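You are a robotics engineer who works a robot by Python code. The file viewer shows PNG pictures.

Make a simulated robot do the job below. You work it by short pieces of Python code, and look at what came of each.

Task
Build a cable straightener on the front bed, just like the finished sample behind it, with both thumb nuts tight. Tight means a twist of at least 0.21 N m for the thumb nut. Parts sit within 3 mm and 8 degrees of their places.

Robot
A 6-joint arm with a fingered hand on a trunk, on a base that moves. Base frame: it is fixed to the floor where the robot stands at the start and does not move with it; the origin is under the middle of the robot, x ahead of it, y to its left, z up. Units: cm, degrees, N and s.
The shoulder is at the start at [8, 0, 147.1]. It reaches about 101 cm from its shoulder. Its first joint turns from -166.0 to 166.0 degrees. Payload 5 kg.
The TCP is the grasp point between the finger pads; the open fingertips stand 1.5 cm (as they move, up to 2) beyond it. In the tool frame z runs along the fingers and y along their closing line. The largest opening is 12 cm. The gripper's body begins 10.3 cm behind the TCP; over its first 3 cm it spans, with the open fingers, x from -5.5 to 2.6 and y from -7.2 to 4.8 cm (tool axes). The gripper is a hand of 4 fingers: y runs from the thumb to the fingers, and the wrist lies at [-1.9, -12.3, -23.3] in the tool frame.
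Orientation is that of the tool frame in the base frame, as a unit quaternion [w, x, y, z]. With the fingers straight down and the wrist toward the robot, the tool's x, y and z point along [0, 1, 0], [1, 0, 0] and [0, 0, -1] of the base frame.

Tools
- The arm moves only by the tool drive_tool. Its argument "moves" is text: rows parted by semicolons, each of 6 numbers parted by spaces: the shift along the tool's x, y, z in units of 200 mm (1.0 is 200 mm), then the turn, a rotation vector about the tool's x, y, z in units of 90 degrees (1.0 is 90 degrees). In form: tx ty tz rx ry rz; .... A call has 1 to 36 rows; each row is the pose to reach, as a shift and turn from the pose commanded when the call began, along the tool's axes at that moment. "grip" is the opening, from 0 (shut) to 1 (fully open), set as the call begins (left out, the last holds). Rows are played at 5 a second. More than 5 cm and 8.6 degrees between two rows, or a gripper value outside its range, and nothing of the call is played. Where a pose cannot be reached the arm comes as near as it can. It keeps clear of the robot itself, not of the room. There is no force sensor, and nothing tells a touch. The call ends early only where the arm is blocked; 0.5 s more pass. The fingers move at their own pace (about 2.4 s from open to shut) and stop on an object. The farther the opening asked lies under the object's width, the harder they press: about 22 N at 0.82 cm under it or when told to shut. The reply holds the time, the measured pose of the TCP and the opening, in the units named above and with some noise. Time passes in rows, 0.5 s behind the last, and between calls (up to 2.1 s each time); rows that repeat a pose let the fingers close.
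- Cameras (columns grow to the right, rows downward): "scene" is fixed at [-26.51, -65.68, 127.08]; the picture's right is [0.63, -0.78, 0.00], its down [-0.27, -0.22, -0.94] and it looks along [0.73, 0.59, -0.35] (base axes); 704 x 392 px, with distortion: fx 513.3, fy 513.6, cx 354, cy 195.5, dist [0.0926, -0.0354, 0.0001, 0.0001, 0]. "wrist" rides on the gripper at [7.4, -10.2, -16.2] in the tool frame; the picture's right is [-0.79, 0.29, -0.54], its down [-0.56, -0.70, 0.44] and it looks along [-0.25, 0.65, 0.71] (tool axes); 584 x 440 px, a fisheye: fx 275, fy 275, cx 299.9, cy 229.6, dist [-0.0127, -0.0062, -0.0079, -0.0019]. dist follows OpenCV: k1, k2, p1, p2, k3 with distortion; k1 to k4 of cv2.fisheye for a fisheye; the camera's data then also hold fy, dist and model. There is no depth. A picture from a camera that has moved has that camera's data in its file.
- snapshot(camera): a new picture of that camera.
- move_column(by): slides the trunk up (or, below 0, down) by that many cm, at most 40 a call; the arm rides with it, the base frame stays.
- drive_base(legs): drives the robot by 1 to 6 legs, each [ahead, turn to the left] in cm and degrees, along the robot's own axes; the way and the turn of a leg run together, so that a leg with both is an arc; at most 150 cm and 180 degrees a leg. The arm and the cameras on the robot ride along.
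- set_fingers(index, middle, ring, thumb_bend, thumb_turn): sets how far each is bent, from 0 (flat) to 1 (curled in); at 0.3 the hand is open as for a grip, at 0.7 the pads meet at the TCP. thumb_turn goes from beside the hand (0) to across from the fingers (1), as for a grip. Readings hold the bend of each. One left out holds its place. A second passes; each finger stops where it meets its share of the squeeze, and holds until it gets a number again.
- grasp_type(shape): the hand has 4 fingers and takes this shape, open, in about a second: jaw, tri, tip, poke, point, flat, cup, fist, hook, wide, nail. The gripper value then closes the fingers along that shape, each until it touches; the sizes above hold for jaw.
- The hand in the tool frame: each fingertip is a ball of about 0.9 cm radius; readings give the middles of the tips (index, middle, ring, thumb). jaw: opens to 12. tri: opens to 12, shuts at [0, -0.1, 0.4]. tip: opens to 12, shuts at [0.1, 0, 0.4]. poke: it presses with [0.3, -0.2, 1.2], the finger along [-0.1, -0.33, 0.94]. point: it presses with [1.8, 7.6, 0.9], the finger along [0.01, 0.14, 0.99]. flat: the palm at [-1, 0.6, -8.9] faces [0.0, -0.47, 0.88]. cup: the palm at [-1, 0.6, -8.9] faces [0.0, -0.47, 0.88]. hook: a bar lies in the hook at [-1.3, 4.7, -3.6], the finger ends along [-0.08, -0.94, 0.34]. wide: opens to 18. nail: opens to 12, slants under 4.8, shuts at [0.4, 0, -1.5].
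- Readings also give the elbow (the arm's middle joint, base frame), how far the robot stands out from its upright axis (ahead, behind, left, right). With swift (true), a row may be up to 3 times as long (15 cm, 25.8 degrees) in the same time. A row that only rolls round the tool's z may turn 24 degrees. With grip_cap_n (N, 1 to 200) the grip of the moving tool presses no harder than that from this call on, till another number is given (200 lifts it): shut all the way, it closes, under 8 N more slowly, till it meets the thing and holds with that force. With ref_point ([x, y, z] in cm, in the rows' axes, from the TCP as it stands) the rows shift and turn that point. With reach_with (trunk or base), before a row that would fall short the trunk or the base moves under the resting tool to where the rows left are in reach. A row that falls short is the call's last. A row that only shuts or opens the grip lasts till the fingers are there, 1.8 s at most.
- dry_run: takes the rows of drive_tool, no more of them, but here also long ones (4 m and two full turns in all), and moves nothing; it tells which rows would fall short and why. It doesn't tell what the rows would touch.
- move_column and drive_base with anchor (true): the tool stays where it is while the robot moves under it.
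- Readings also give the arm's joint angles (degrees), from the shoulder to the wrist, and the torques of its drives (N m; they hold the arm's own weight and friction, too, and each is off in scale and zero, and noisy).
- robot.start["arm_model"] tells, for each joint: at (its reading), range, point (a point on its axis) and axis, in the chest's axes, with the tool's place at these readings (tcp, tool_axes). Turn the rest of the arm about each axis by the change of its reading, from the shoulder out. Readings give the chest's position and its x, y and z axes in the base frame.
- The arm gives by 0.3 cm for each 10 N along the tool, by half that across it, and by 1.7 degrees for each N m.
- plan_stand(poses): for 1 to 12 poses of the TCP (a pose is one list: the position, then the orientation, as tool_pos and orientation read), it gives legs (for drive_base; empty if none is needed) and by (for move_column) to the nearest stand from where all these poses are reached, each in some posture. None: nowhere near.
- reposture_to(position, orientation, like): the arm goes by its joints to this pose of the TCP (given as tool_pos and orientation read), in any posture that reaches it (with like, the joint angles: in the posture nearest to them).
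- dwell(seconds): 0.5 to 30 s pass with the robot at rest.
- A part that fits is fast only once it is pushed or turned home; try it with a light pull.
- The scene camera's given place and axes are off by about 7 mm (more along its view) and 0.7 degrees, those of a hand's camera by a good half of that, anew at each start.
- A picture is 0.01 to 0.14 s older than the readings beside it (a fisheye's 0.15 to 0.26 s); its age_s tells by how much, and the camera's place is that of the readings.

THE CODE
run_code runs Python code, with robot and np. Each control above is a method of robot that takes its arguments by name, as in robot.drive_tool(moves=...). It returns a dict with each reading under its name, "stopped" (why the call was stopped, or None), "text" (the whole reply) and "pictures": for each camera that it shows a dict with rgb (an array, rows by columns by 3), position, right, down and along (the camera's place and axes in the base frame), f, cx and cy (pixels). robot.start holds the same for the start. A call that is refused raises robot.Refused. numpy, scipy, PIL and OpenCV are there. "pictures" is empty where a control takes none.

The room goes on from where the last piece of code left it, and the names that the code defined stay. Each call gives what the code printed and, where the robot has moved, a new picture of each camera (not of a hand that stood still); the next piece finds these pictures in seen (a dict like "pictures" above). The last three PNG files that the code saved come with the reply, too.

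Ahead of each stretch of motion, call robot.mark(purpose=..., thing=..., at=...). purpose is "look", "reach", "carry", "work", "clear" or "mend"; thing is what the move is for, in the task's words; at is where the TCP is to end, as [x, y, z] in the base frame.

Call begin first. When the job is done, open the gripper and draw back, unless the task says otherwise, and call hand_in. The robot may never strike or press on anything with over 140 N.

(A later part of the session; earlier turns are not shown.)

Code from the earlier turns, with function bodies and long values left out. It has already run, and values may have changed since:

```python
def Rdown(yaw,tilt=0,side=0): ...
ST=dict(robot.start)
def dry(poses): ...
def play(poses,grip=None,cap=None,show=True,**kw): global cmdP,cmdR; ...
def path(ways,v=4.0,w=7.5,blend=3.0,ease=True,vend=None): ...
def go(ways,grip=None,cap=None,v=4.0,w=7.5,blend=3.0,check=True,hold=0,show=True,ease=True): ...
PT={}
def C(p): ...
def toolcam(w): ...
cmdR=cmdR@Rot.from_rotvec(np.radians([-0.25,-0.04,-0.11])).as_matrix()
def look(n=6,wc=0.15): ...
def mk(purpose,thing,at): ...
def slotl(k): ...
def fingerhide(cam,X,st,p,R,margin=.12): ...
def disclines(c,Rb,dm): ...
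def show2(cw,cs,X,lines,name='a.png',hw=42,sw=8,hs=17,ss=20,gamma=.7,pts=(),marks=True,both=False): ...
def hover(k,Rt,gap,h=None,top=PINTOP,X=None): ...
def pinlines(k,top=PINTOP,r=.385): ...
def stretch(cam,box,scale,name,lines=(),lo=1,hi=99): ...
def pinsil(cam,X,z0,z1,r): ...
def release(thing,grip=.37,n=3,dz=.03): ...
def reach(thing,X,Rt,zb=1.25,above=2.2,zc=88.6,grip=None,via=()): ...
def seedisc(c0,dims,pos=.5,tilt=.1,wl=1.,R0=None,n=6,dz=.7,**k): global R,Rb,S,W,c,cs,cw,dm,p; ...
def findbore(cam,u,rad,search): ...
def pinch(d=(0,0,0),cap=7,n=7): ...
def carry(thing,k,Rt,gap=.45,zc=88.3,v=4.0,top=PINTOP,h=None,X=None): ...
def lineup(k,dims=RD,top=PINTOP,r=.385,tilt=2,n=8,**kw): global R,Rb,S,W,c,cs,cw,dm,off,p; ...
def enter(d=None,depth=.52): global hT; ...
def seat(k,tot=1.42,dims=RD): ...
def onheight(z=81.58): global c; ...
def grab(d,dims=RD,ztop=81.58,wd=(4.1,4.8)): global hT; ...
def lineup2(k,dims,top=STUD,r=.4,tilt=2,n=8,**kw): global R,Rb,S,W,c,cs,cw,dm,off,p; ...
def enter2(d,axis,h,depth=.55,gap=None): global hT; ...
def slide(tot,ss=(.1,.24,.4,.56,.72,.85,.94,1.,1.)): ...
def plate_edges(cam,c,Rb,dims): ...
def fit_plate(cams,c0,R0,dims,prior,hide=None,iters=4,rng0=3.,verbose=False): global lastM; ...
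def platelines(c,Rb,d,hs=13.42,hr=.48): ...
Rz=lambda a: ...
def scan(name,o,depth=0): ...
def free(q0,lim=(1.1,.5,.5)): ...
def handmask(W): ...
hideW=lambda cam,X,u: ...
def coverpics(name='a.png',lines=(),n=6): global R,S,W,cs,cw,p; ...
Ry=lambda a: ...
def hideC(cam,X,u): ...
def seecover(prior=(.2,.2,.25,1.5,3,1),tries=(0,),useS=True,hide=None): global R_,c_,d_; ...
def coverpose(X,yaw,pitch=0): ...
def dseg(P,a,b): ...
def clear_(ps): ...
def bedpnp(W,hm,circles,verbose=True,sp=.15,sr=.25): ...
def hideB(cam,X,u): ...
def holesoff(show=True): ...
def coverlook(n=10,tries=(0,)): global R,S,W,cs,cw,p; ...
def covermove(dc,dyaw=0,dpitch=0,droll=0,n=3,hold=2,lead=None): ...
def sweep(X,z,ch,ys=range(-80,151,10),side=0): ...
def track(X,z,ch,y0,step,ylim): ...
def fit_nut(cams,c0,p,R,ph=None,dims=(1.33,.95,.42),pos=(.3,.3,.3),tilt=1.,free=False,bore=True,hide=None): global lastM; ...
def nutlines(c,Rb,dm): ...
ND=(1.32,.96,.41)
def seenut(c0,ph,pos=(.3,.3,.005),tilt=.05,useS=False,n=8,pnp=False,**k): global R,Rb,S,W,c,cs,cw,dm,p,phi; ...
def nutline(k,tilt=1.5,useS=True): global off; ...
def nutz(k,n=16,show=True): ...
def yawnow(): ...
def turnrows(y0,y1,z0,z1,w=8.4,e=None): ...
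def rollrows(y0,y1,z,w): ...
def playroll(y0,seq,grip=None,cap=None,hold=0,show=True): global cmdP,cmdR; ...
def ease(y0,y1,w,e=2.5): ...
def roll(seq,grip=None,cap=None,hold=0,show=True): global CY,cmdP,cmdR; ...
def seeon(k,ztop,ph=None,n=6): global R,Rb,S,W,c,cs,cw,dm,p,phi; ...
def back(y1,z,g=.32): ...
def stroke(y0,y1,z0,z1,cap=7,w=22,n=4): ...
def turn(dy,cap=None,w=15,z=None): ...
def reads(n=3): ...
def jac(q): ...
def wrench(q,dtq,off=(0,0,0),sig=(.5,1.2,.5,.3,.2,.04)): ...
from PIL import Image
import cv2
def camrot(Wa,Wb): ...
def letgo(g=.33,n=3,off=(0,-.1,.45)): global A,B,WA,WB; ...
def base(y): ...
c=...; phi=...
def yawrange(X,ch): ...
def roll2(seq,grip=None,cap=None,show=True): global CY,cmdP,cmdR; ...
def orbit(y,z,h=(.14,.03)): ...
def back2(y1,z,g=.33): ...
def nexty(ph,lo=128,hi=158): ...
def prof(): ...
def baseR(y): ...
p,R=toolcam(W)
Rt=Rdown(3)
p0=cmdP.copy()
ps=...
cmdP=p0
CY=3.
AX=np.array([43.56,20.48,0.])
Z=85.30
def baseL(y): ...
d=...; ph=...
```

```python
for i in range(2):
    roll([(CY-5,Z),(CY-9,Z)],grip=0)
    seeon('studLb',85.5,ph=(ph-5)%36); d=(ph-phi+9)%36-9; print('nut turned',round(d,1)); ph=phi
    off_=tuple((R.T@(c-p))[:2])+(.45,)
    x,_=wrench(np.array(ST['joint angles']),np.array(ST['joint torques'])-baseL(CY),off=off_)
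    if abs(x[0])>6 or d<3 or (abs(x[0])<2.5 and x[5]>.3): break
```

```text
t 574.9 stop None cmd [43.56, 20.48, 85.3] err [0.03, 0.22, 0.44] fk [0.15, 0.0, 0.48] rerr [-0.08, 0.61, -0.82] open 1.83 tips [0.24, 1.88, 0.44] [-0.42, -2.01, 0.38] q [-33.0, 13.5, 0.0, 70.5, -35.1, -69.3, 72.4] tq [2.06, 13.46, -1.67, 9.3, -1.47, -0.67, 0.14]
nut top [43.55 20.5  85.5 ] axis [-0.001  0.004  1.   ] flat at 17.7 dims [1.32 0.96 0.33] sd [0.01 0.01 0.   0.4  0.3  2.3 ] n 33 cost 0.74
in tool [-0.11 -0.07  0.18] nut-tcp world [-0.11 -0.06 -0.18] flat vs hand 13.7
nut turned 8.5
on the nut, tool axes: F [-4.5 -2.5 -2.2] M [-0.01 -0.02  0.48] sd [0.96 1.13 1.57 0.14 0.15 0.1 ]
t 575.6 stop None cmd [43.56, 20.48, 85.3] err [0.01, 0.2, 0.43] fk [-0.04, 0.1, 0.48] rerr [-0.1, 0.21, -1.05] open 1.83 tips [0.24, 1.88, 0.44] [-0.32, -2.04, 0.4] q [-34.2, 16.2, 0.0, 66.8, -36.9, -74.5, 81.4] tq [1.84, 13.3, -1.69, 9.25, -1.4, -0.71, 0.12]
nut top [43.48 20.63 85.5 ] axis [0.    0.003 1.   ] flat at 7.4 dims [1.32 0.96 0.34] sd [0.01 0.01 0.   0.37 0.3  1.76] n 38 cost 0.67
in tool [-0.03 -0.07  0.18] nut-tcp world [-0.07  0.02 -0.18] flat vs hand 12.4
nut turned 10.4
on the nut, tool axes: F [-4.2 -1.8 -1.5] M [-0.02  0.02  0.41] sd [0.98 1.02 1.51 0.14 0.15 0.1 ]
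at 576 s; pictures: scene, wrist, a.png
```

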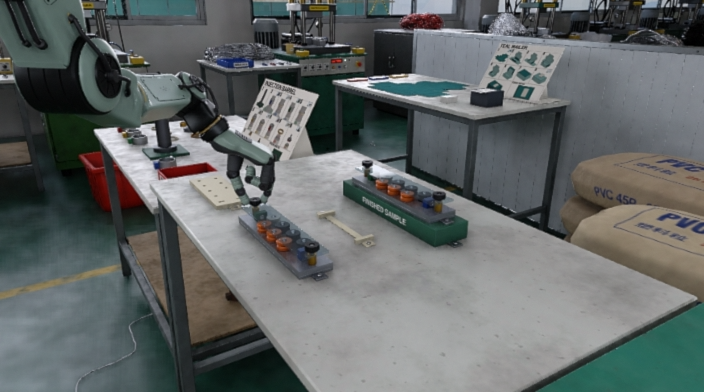

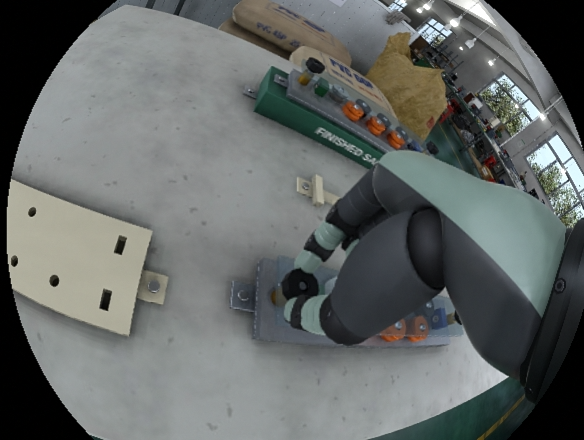

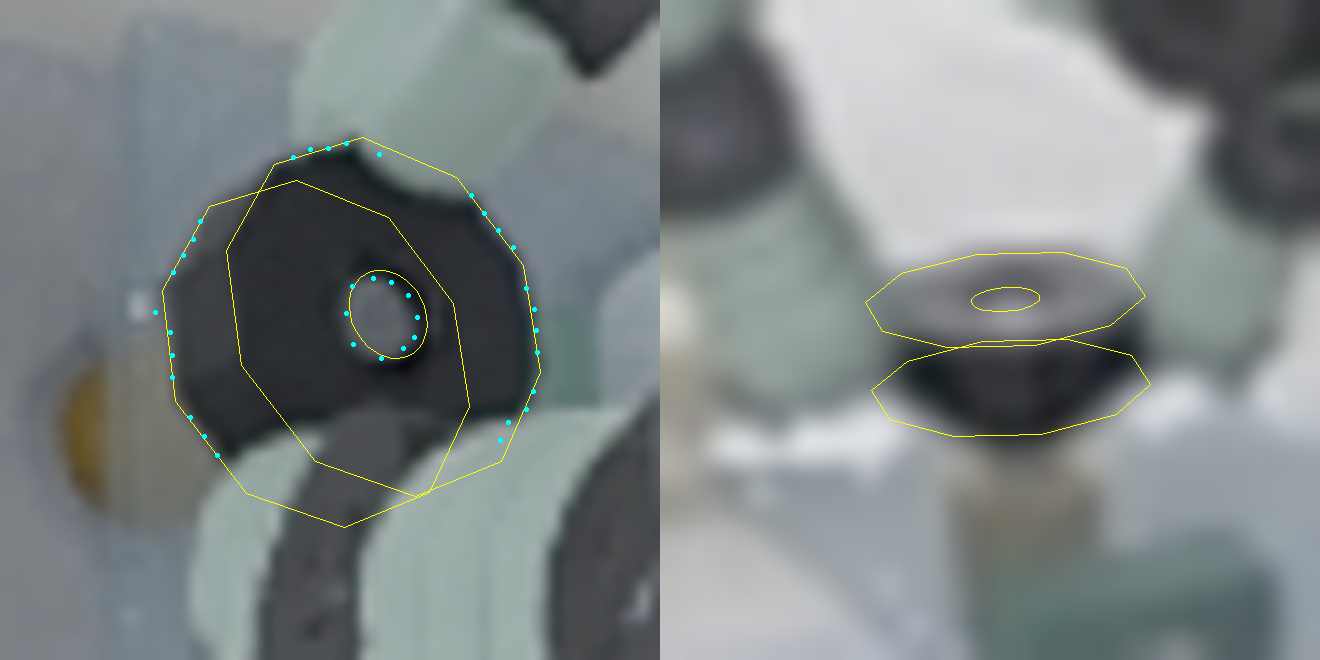

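```python
mk('clear','thumb nut',cmdP+[0,0,10])
letgo(off=off_,n=2,g=.34)
seeon('studLb',85.5,ph=ph)
```

```text
t 578.6 stop None cmd [43.56, 20.48, 85.3] err [-0.12, -0.05, 0.4] fk [-0.12, 0.02, 0.36] rerr [-0.05, 0.1, -0.18] open 4.27 tips [0.0, 2.98, 0.55] [-0.12, -3.04, 0.23] q [-34.3, 16.4, 0.0, 66.4, -37.0, -75.1, 82.3] tq [1.2, 16.35, -1.9, 10.35, -1.49, 0.28, -0.06]
[ 2.   14.07 -1.64  8.99 -1.39 -0.81  0.15] [ 1.1  16.1  -1.98 10.26 -1.47  0.27 -0.06]
on the nut, tool axes: F [-2.9 -0.5  0.6] M [-0.   -0.    0.44] sd [0.98 1.02 1.51 0.14 0.15 0.1 ]
hand turned [ 0.053 -0.081  0.703] TCP moved [-0.108 -0.013  0.002] n 242 res 0.055
nut top [43.5  20.59 85.5 ] axis [-0.     0.002  1.   ] flat at 7.8 dims [1.32 0.95 0.34] sd [0.01 0.01 0.   0.31 0.3  1.61] n 42 cost 0.39
in tool [ 0.09 -0.07  0.13] nut-tcp world [ 0.    0.12 -0.13] flat vs hand 12.8
at 580 s; pictures: scene, wrist, a.png
```

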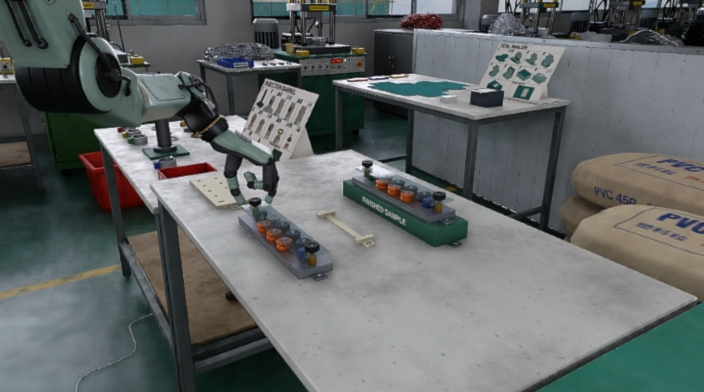

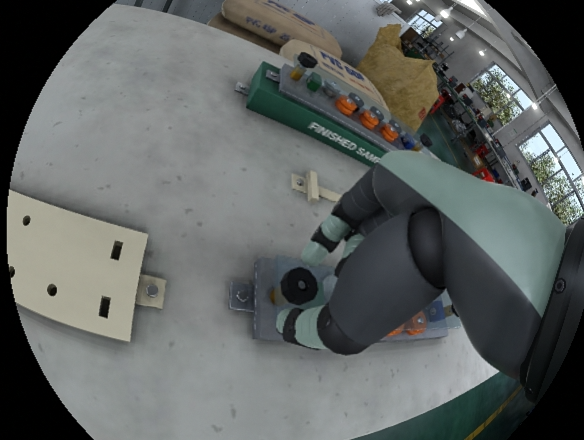

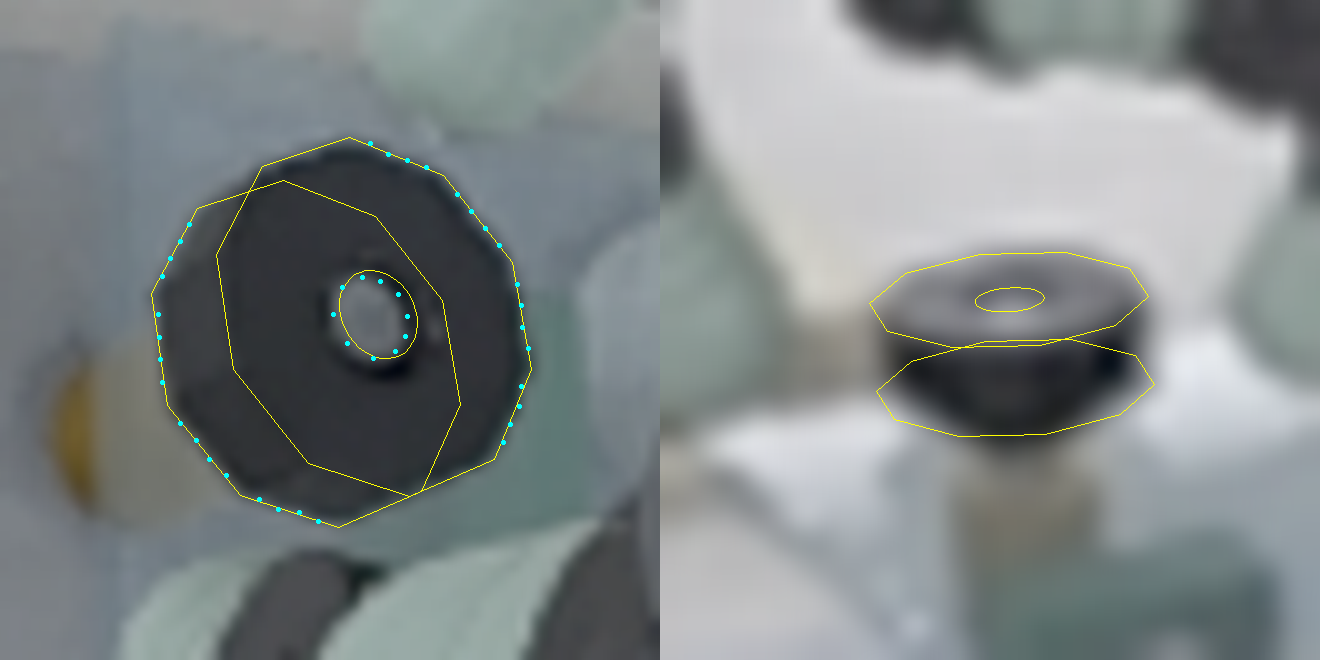

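```python
tgt=np.array([33.,1.,103.]); Rt=Rdown(-18)
mk('clear','thumb nut',tgt)
play([(cmdP+[0,0,z],cmdR) for z in (.8,2.2,4.0)],show=False)
go([(cmdP+[-1.5,-2.5,5],Rdown(-36)),(tgt,Rt)],grip=1.0,v=4,hold=1)
W,S=look(12); cw=C(W); cs=C(S); p,R=toolcam(W)
im=np.clip(W['rgb'],0,255).astype(np.uint8); Image.fromarray(im).resize((1168,880),Image.BICUBIC).save('a.png')
im=np.clip(S['rgb'],0,255).astype(np.uint8); Image.fromarray(im[140:300,220:490]).resize((1350,800),Image.BICUBIC).save('b.png')
```

```text
t 583.0 stop None cmd [33.0, 1.0, 103.0] err [0.09, 0.07, 0.17] fk [-0.03, 0.03, 0.07] rerr [-0.08, 0.51, 0.07] open 11.31 tips [-0.07, 6.69, 0.4] [-0.02, -7.02, 0.15] q [-6.2, -10.9, 0.0, 128.0, -14.0, -82.6, 21.5] tq [0.17, 6.15, -1.98, 10.4, -0.66, 1.25, 0.03]
at 586 s; pictures: scene, wrist, a.png, b.png
```

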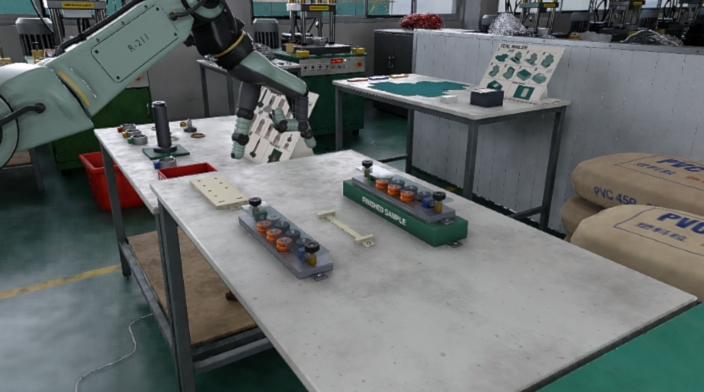

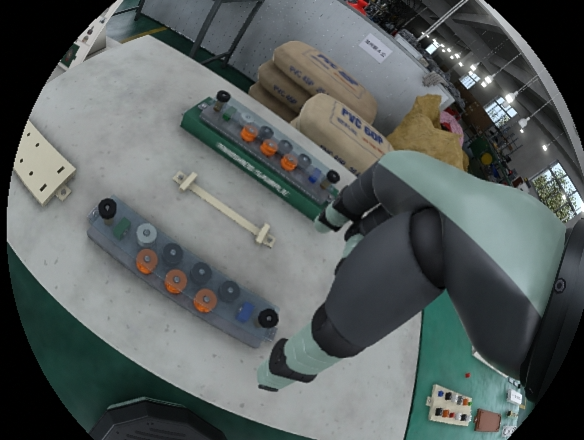

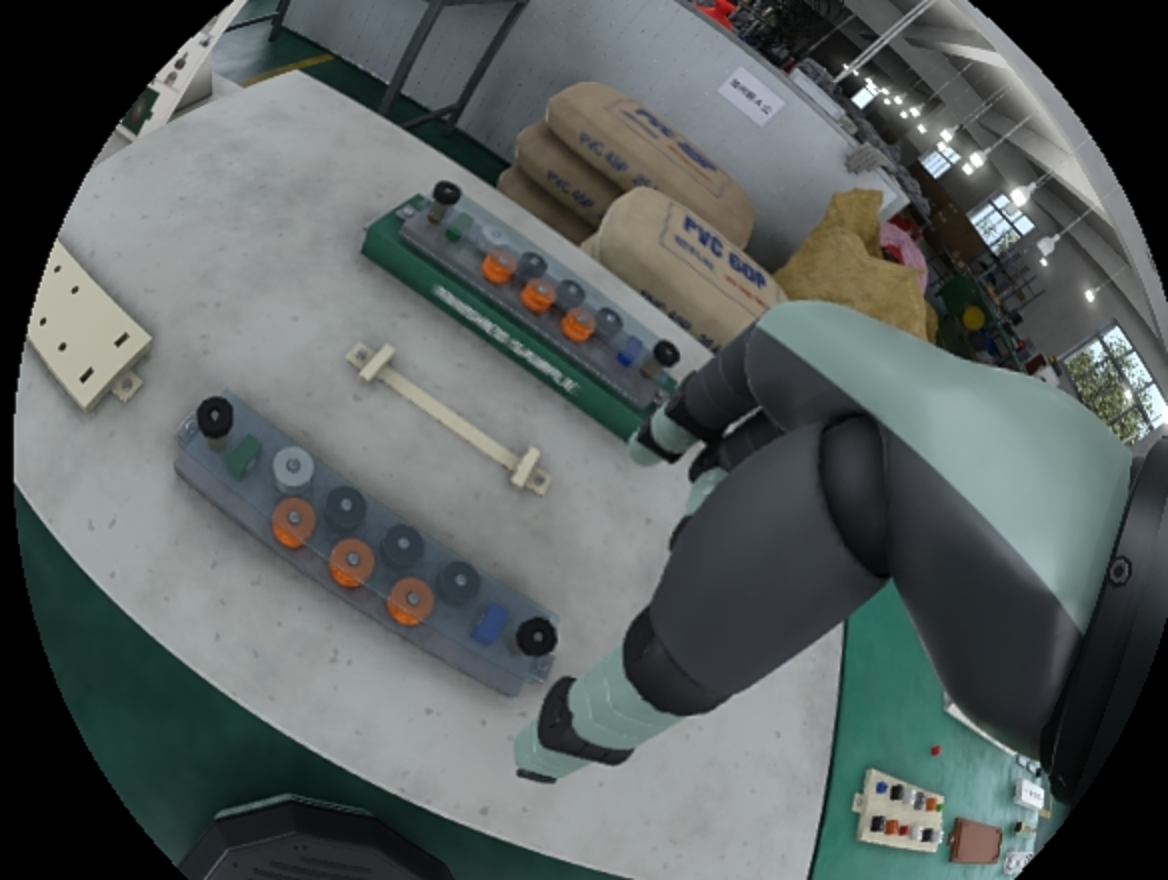

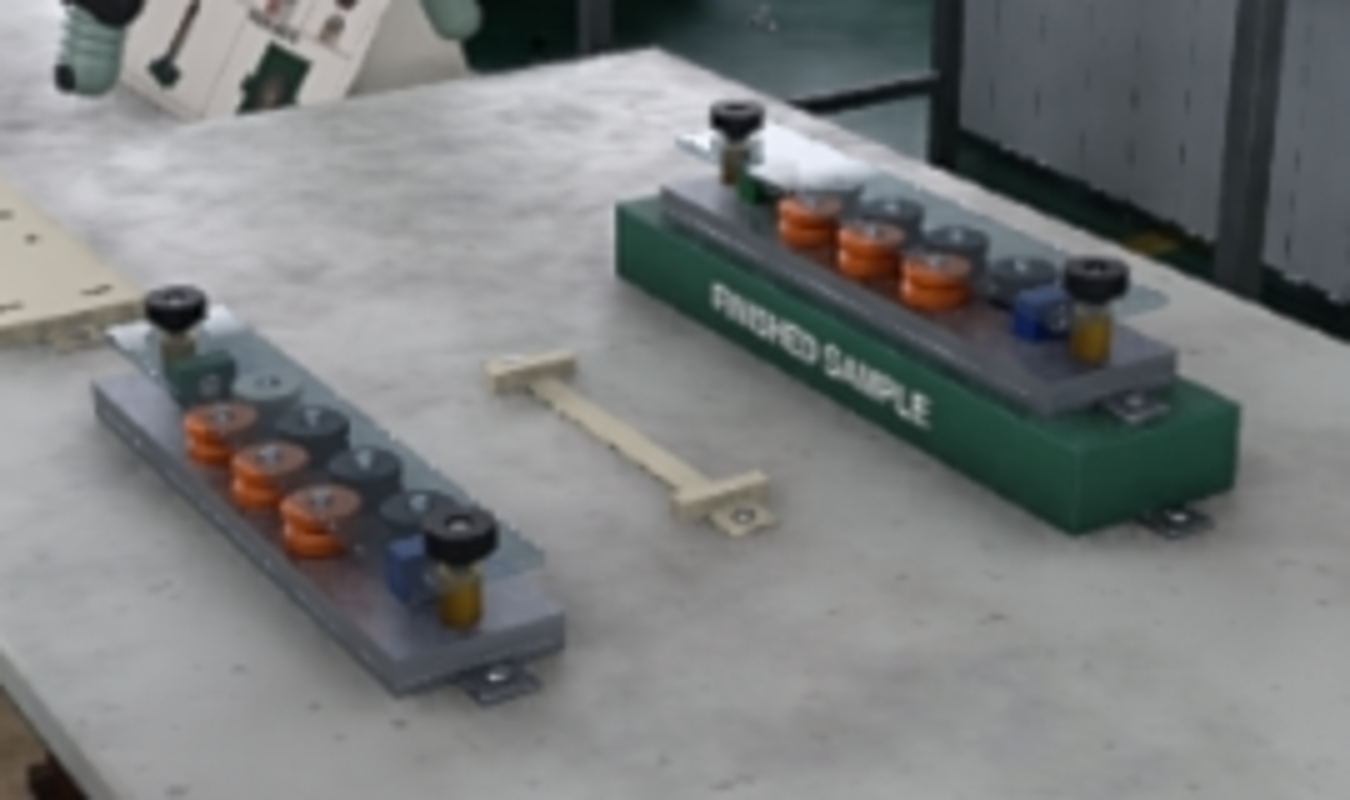

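```python
for k,ph_ in (('studLb',7.8),('studRb',31.7)):
    fit_nut([cs],np.r_[PT[k][:2],85.5],p,R,ph=ph_,dims=ND,pos=(.04,.04,.3),tilt=1.)
im=np.clip(W['rgb'],0,255).astype(np.float32)
def strip(a,b,h,sc):
    a=np.array(a,float);b=np.array(b,float);d=(b-a)/np.linalg.norm(b-a);n=np.array([-d[1],d[0]]);L=np.linalg.norm(b-a)
    X,Y=np.meshgrid(np.linspace(-.12*L,1.12*L,1300),np.linspace(-.14*L,.22*L,380))
    return cv2.remap(im,(a[0]+X*d[0]+Y*n[0]).astype(np.float32),(a[1]+X*d[1]+Y*n[1]).astype(np.float32),cv2.INTER_CUBIC)
o=np.vstack([strip((223,96),(333,177),0,0),strip((107,208),(268,318),0,0)])
Image.fromarray((255*(np.clip(o,0,255)/255)**.75).astype(np.uint8)).save('a.png')
```

```text
nut top [43.5  20.55 85.53] axis [-0.005 -0.003  1.   ] flat at 7.4 dims [1.32 0.96 0.41] sd [0.04 0.04 0.04 0.94 0.98 8.97] n 20 cost 0.2
nut top [35.   -4.9  85.55] axis [-0.01  -0.014  1.   ] flat at 31.7 dims [1.33 0.96 0.41] sd [0.04 0.04 0.04 1.35 1.14 9.54] n 16 cost 0.49
at 586 s; pictures: a.png
```

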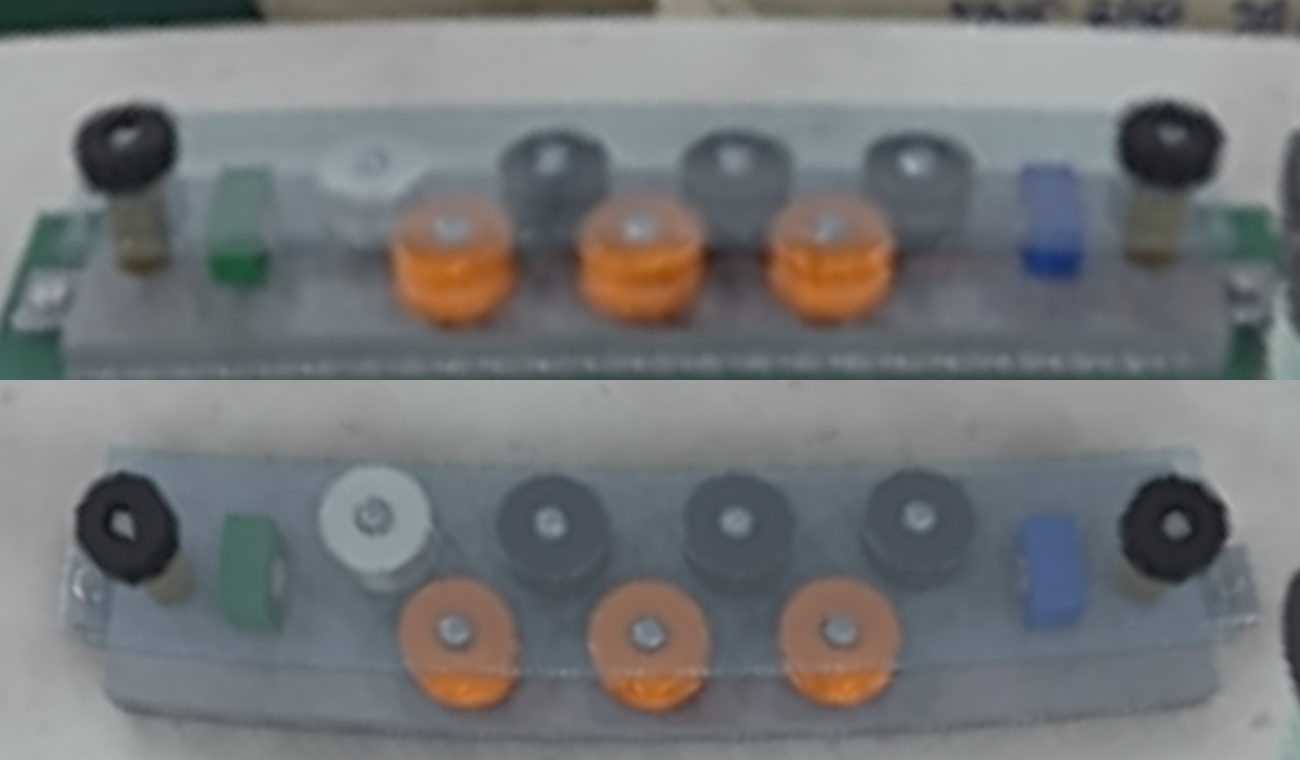

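Request:
hand_in()

```text
Handed in.
```

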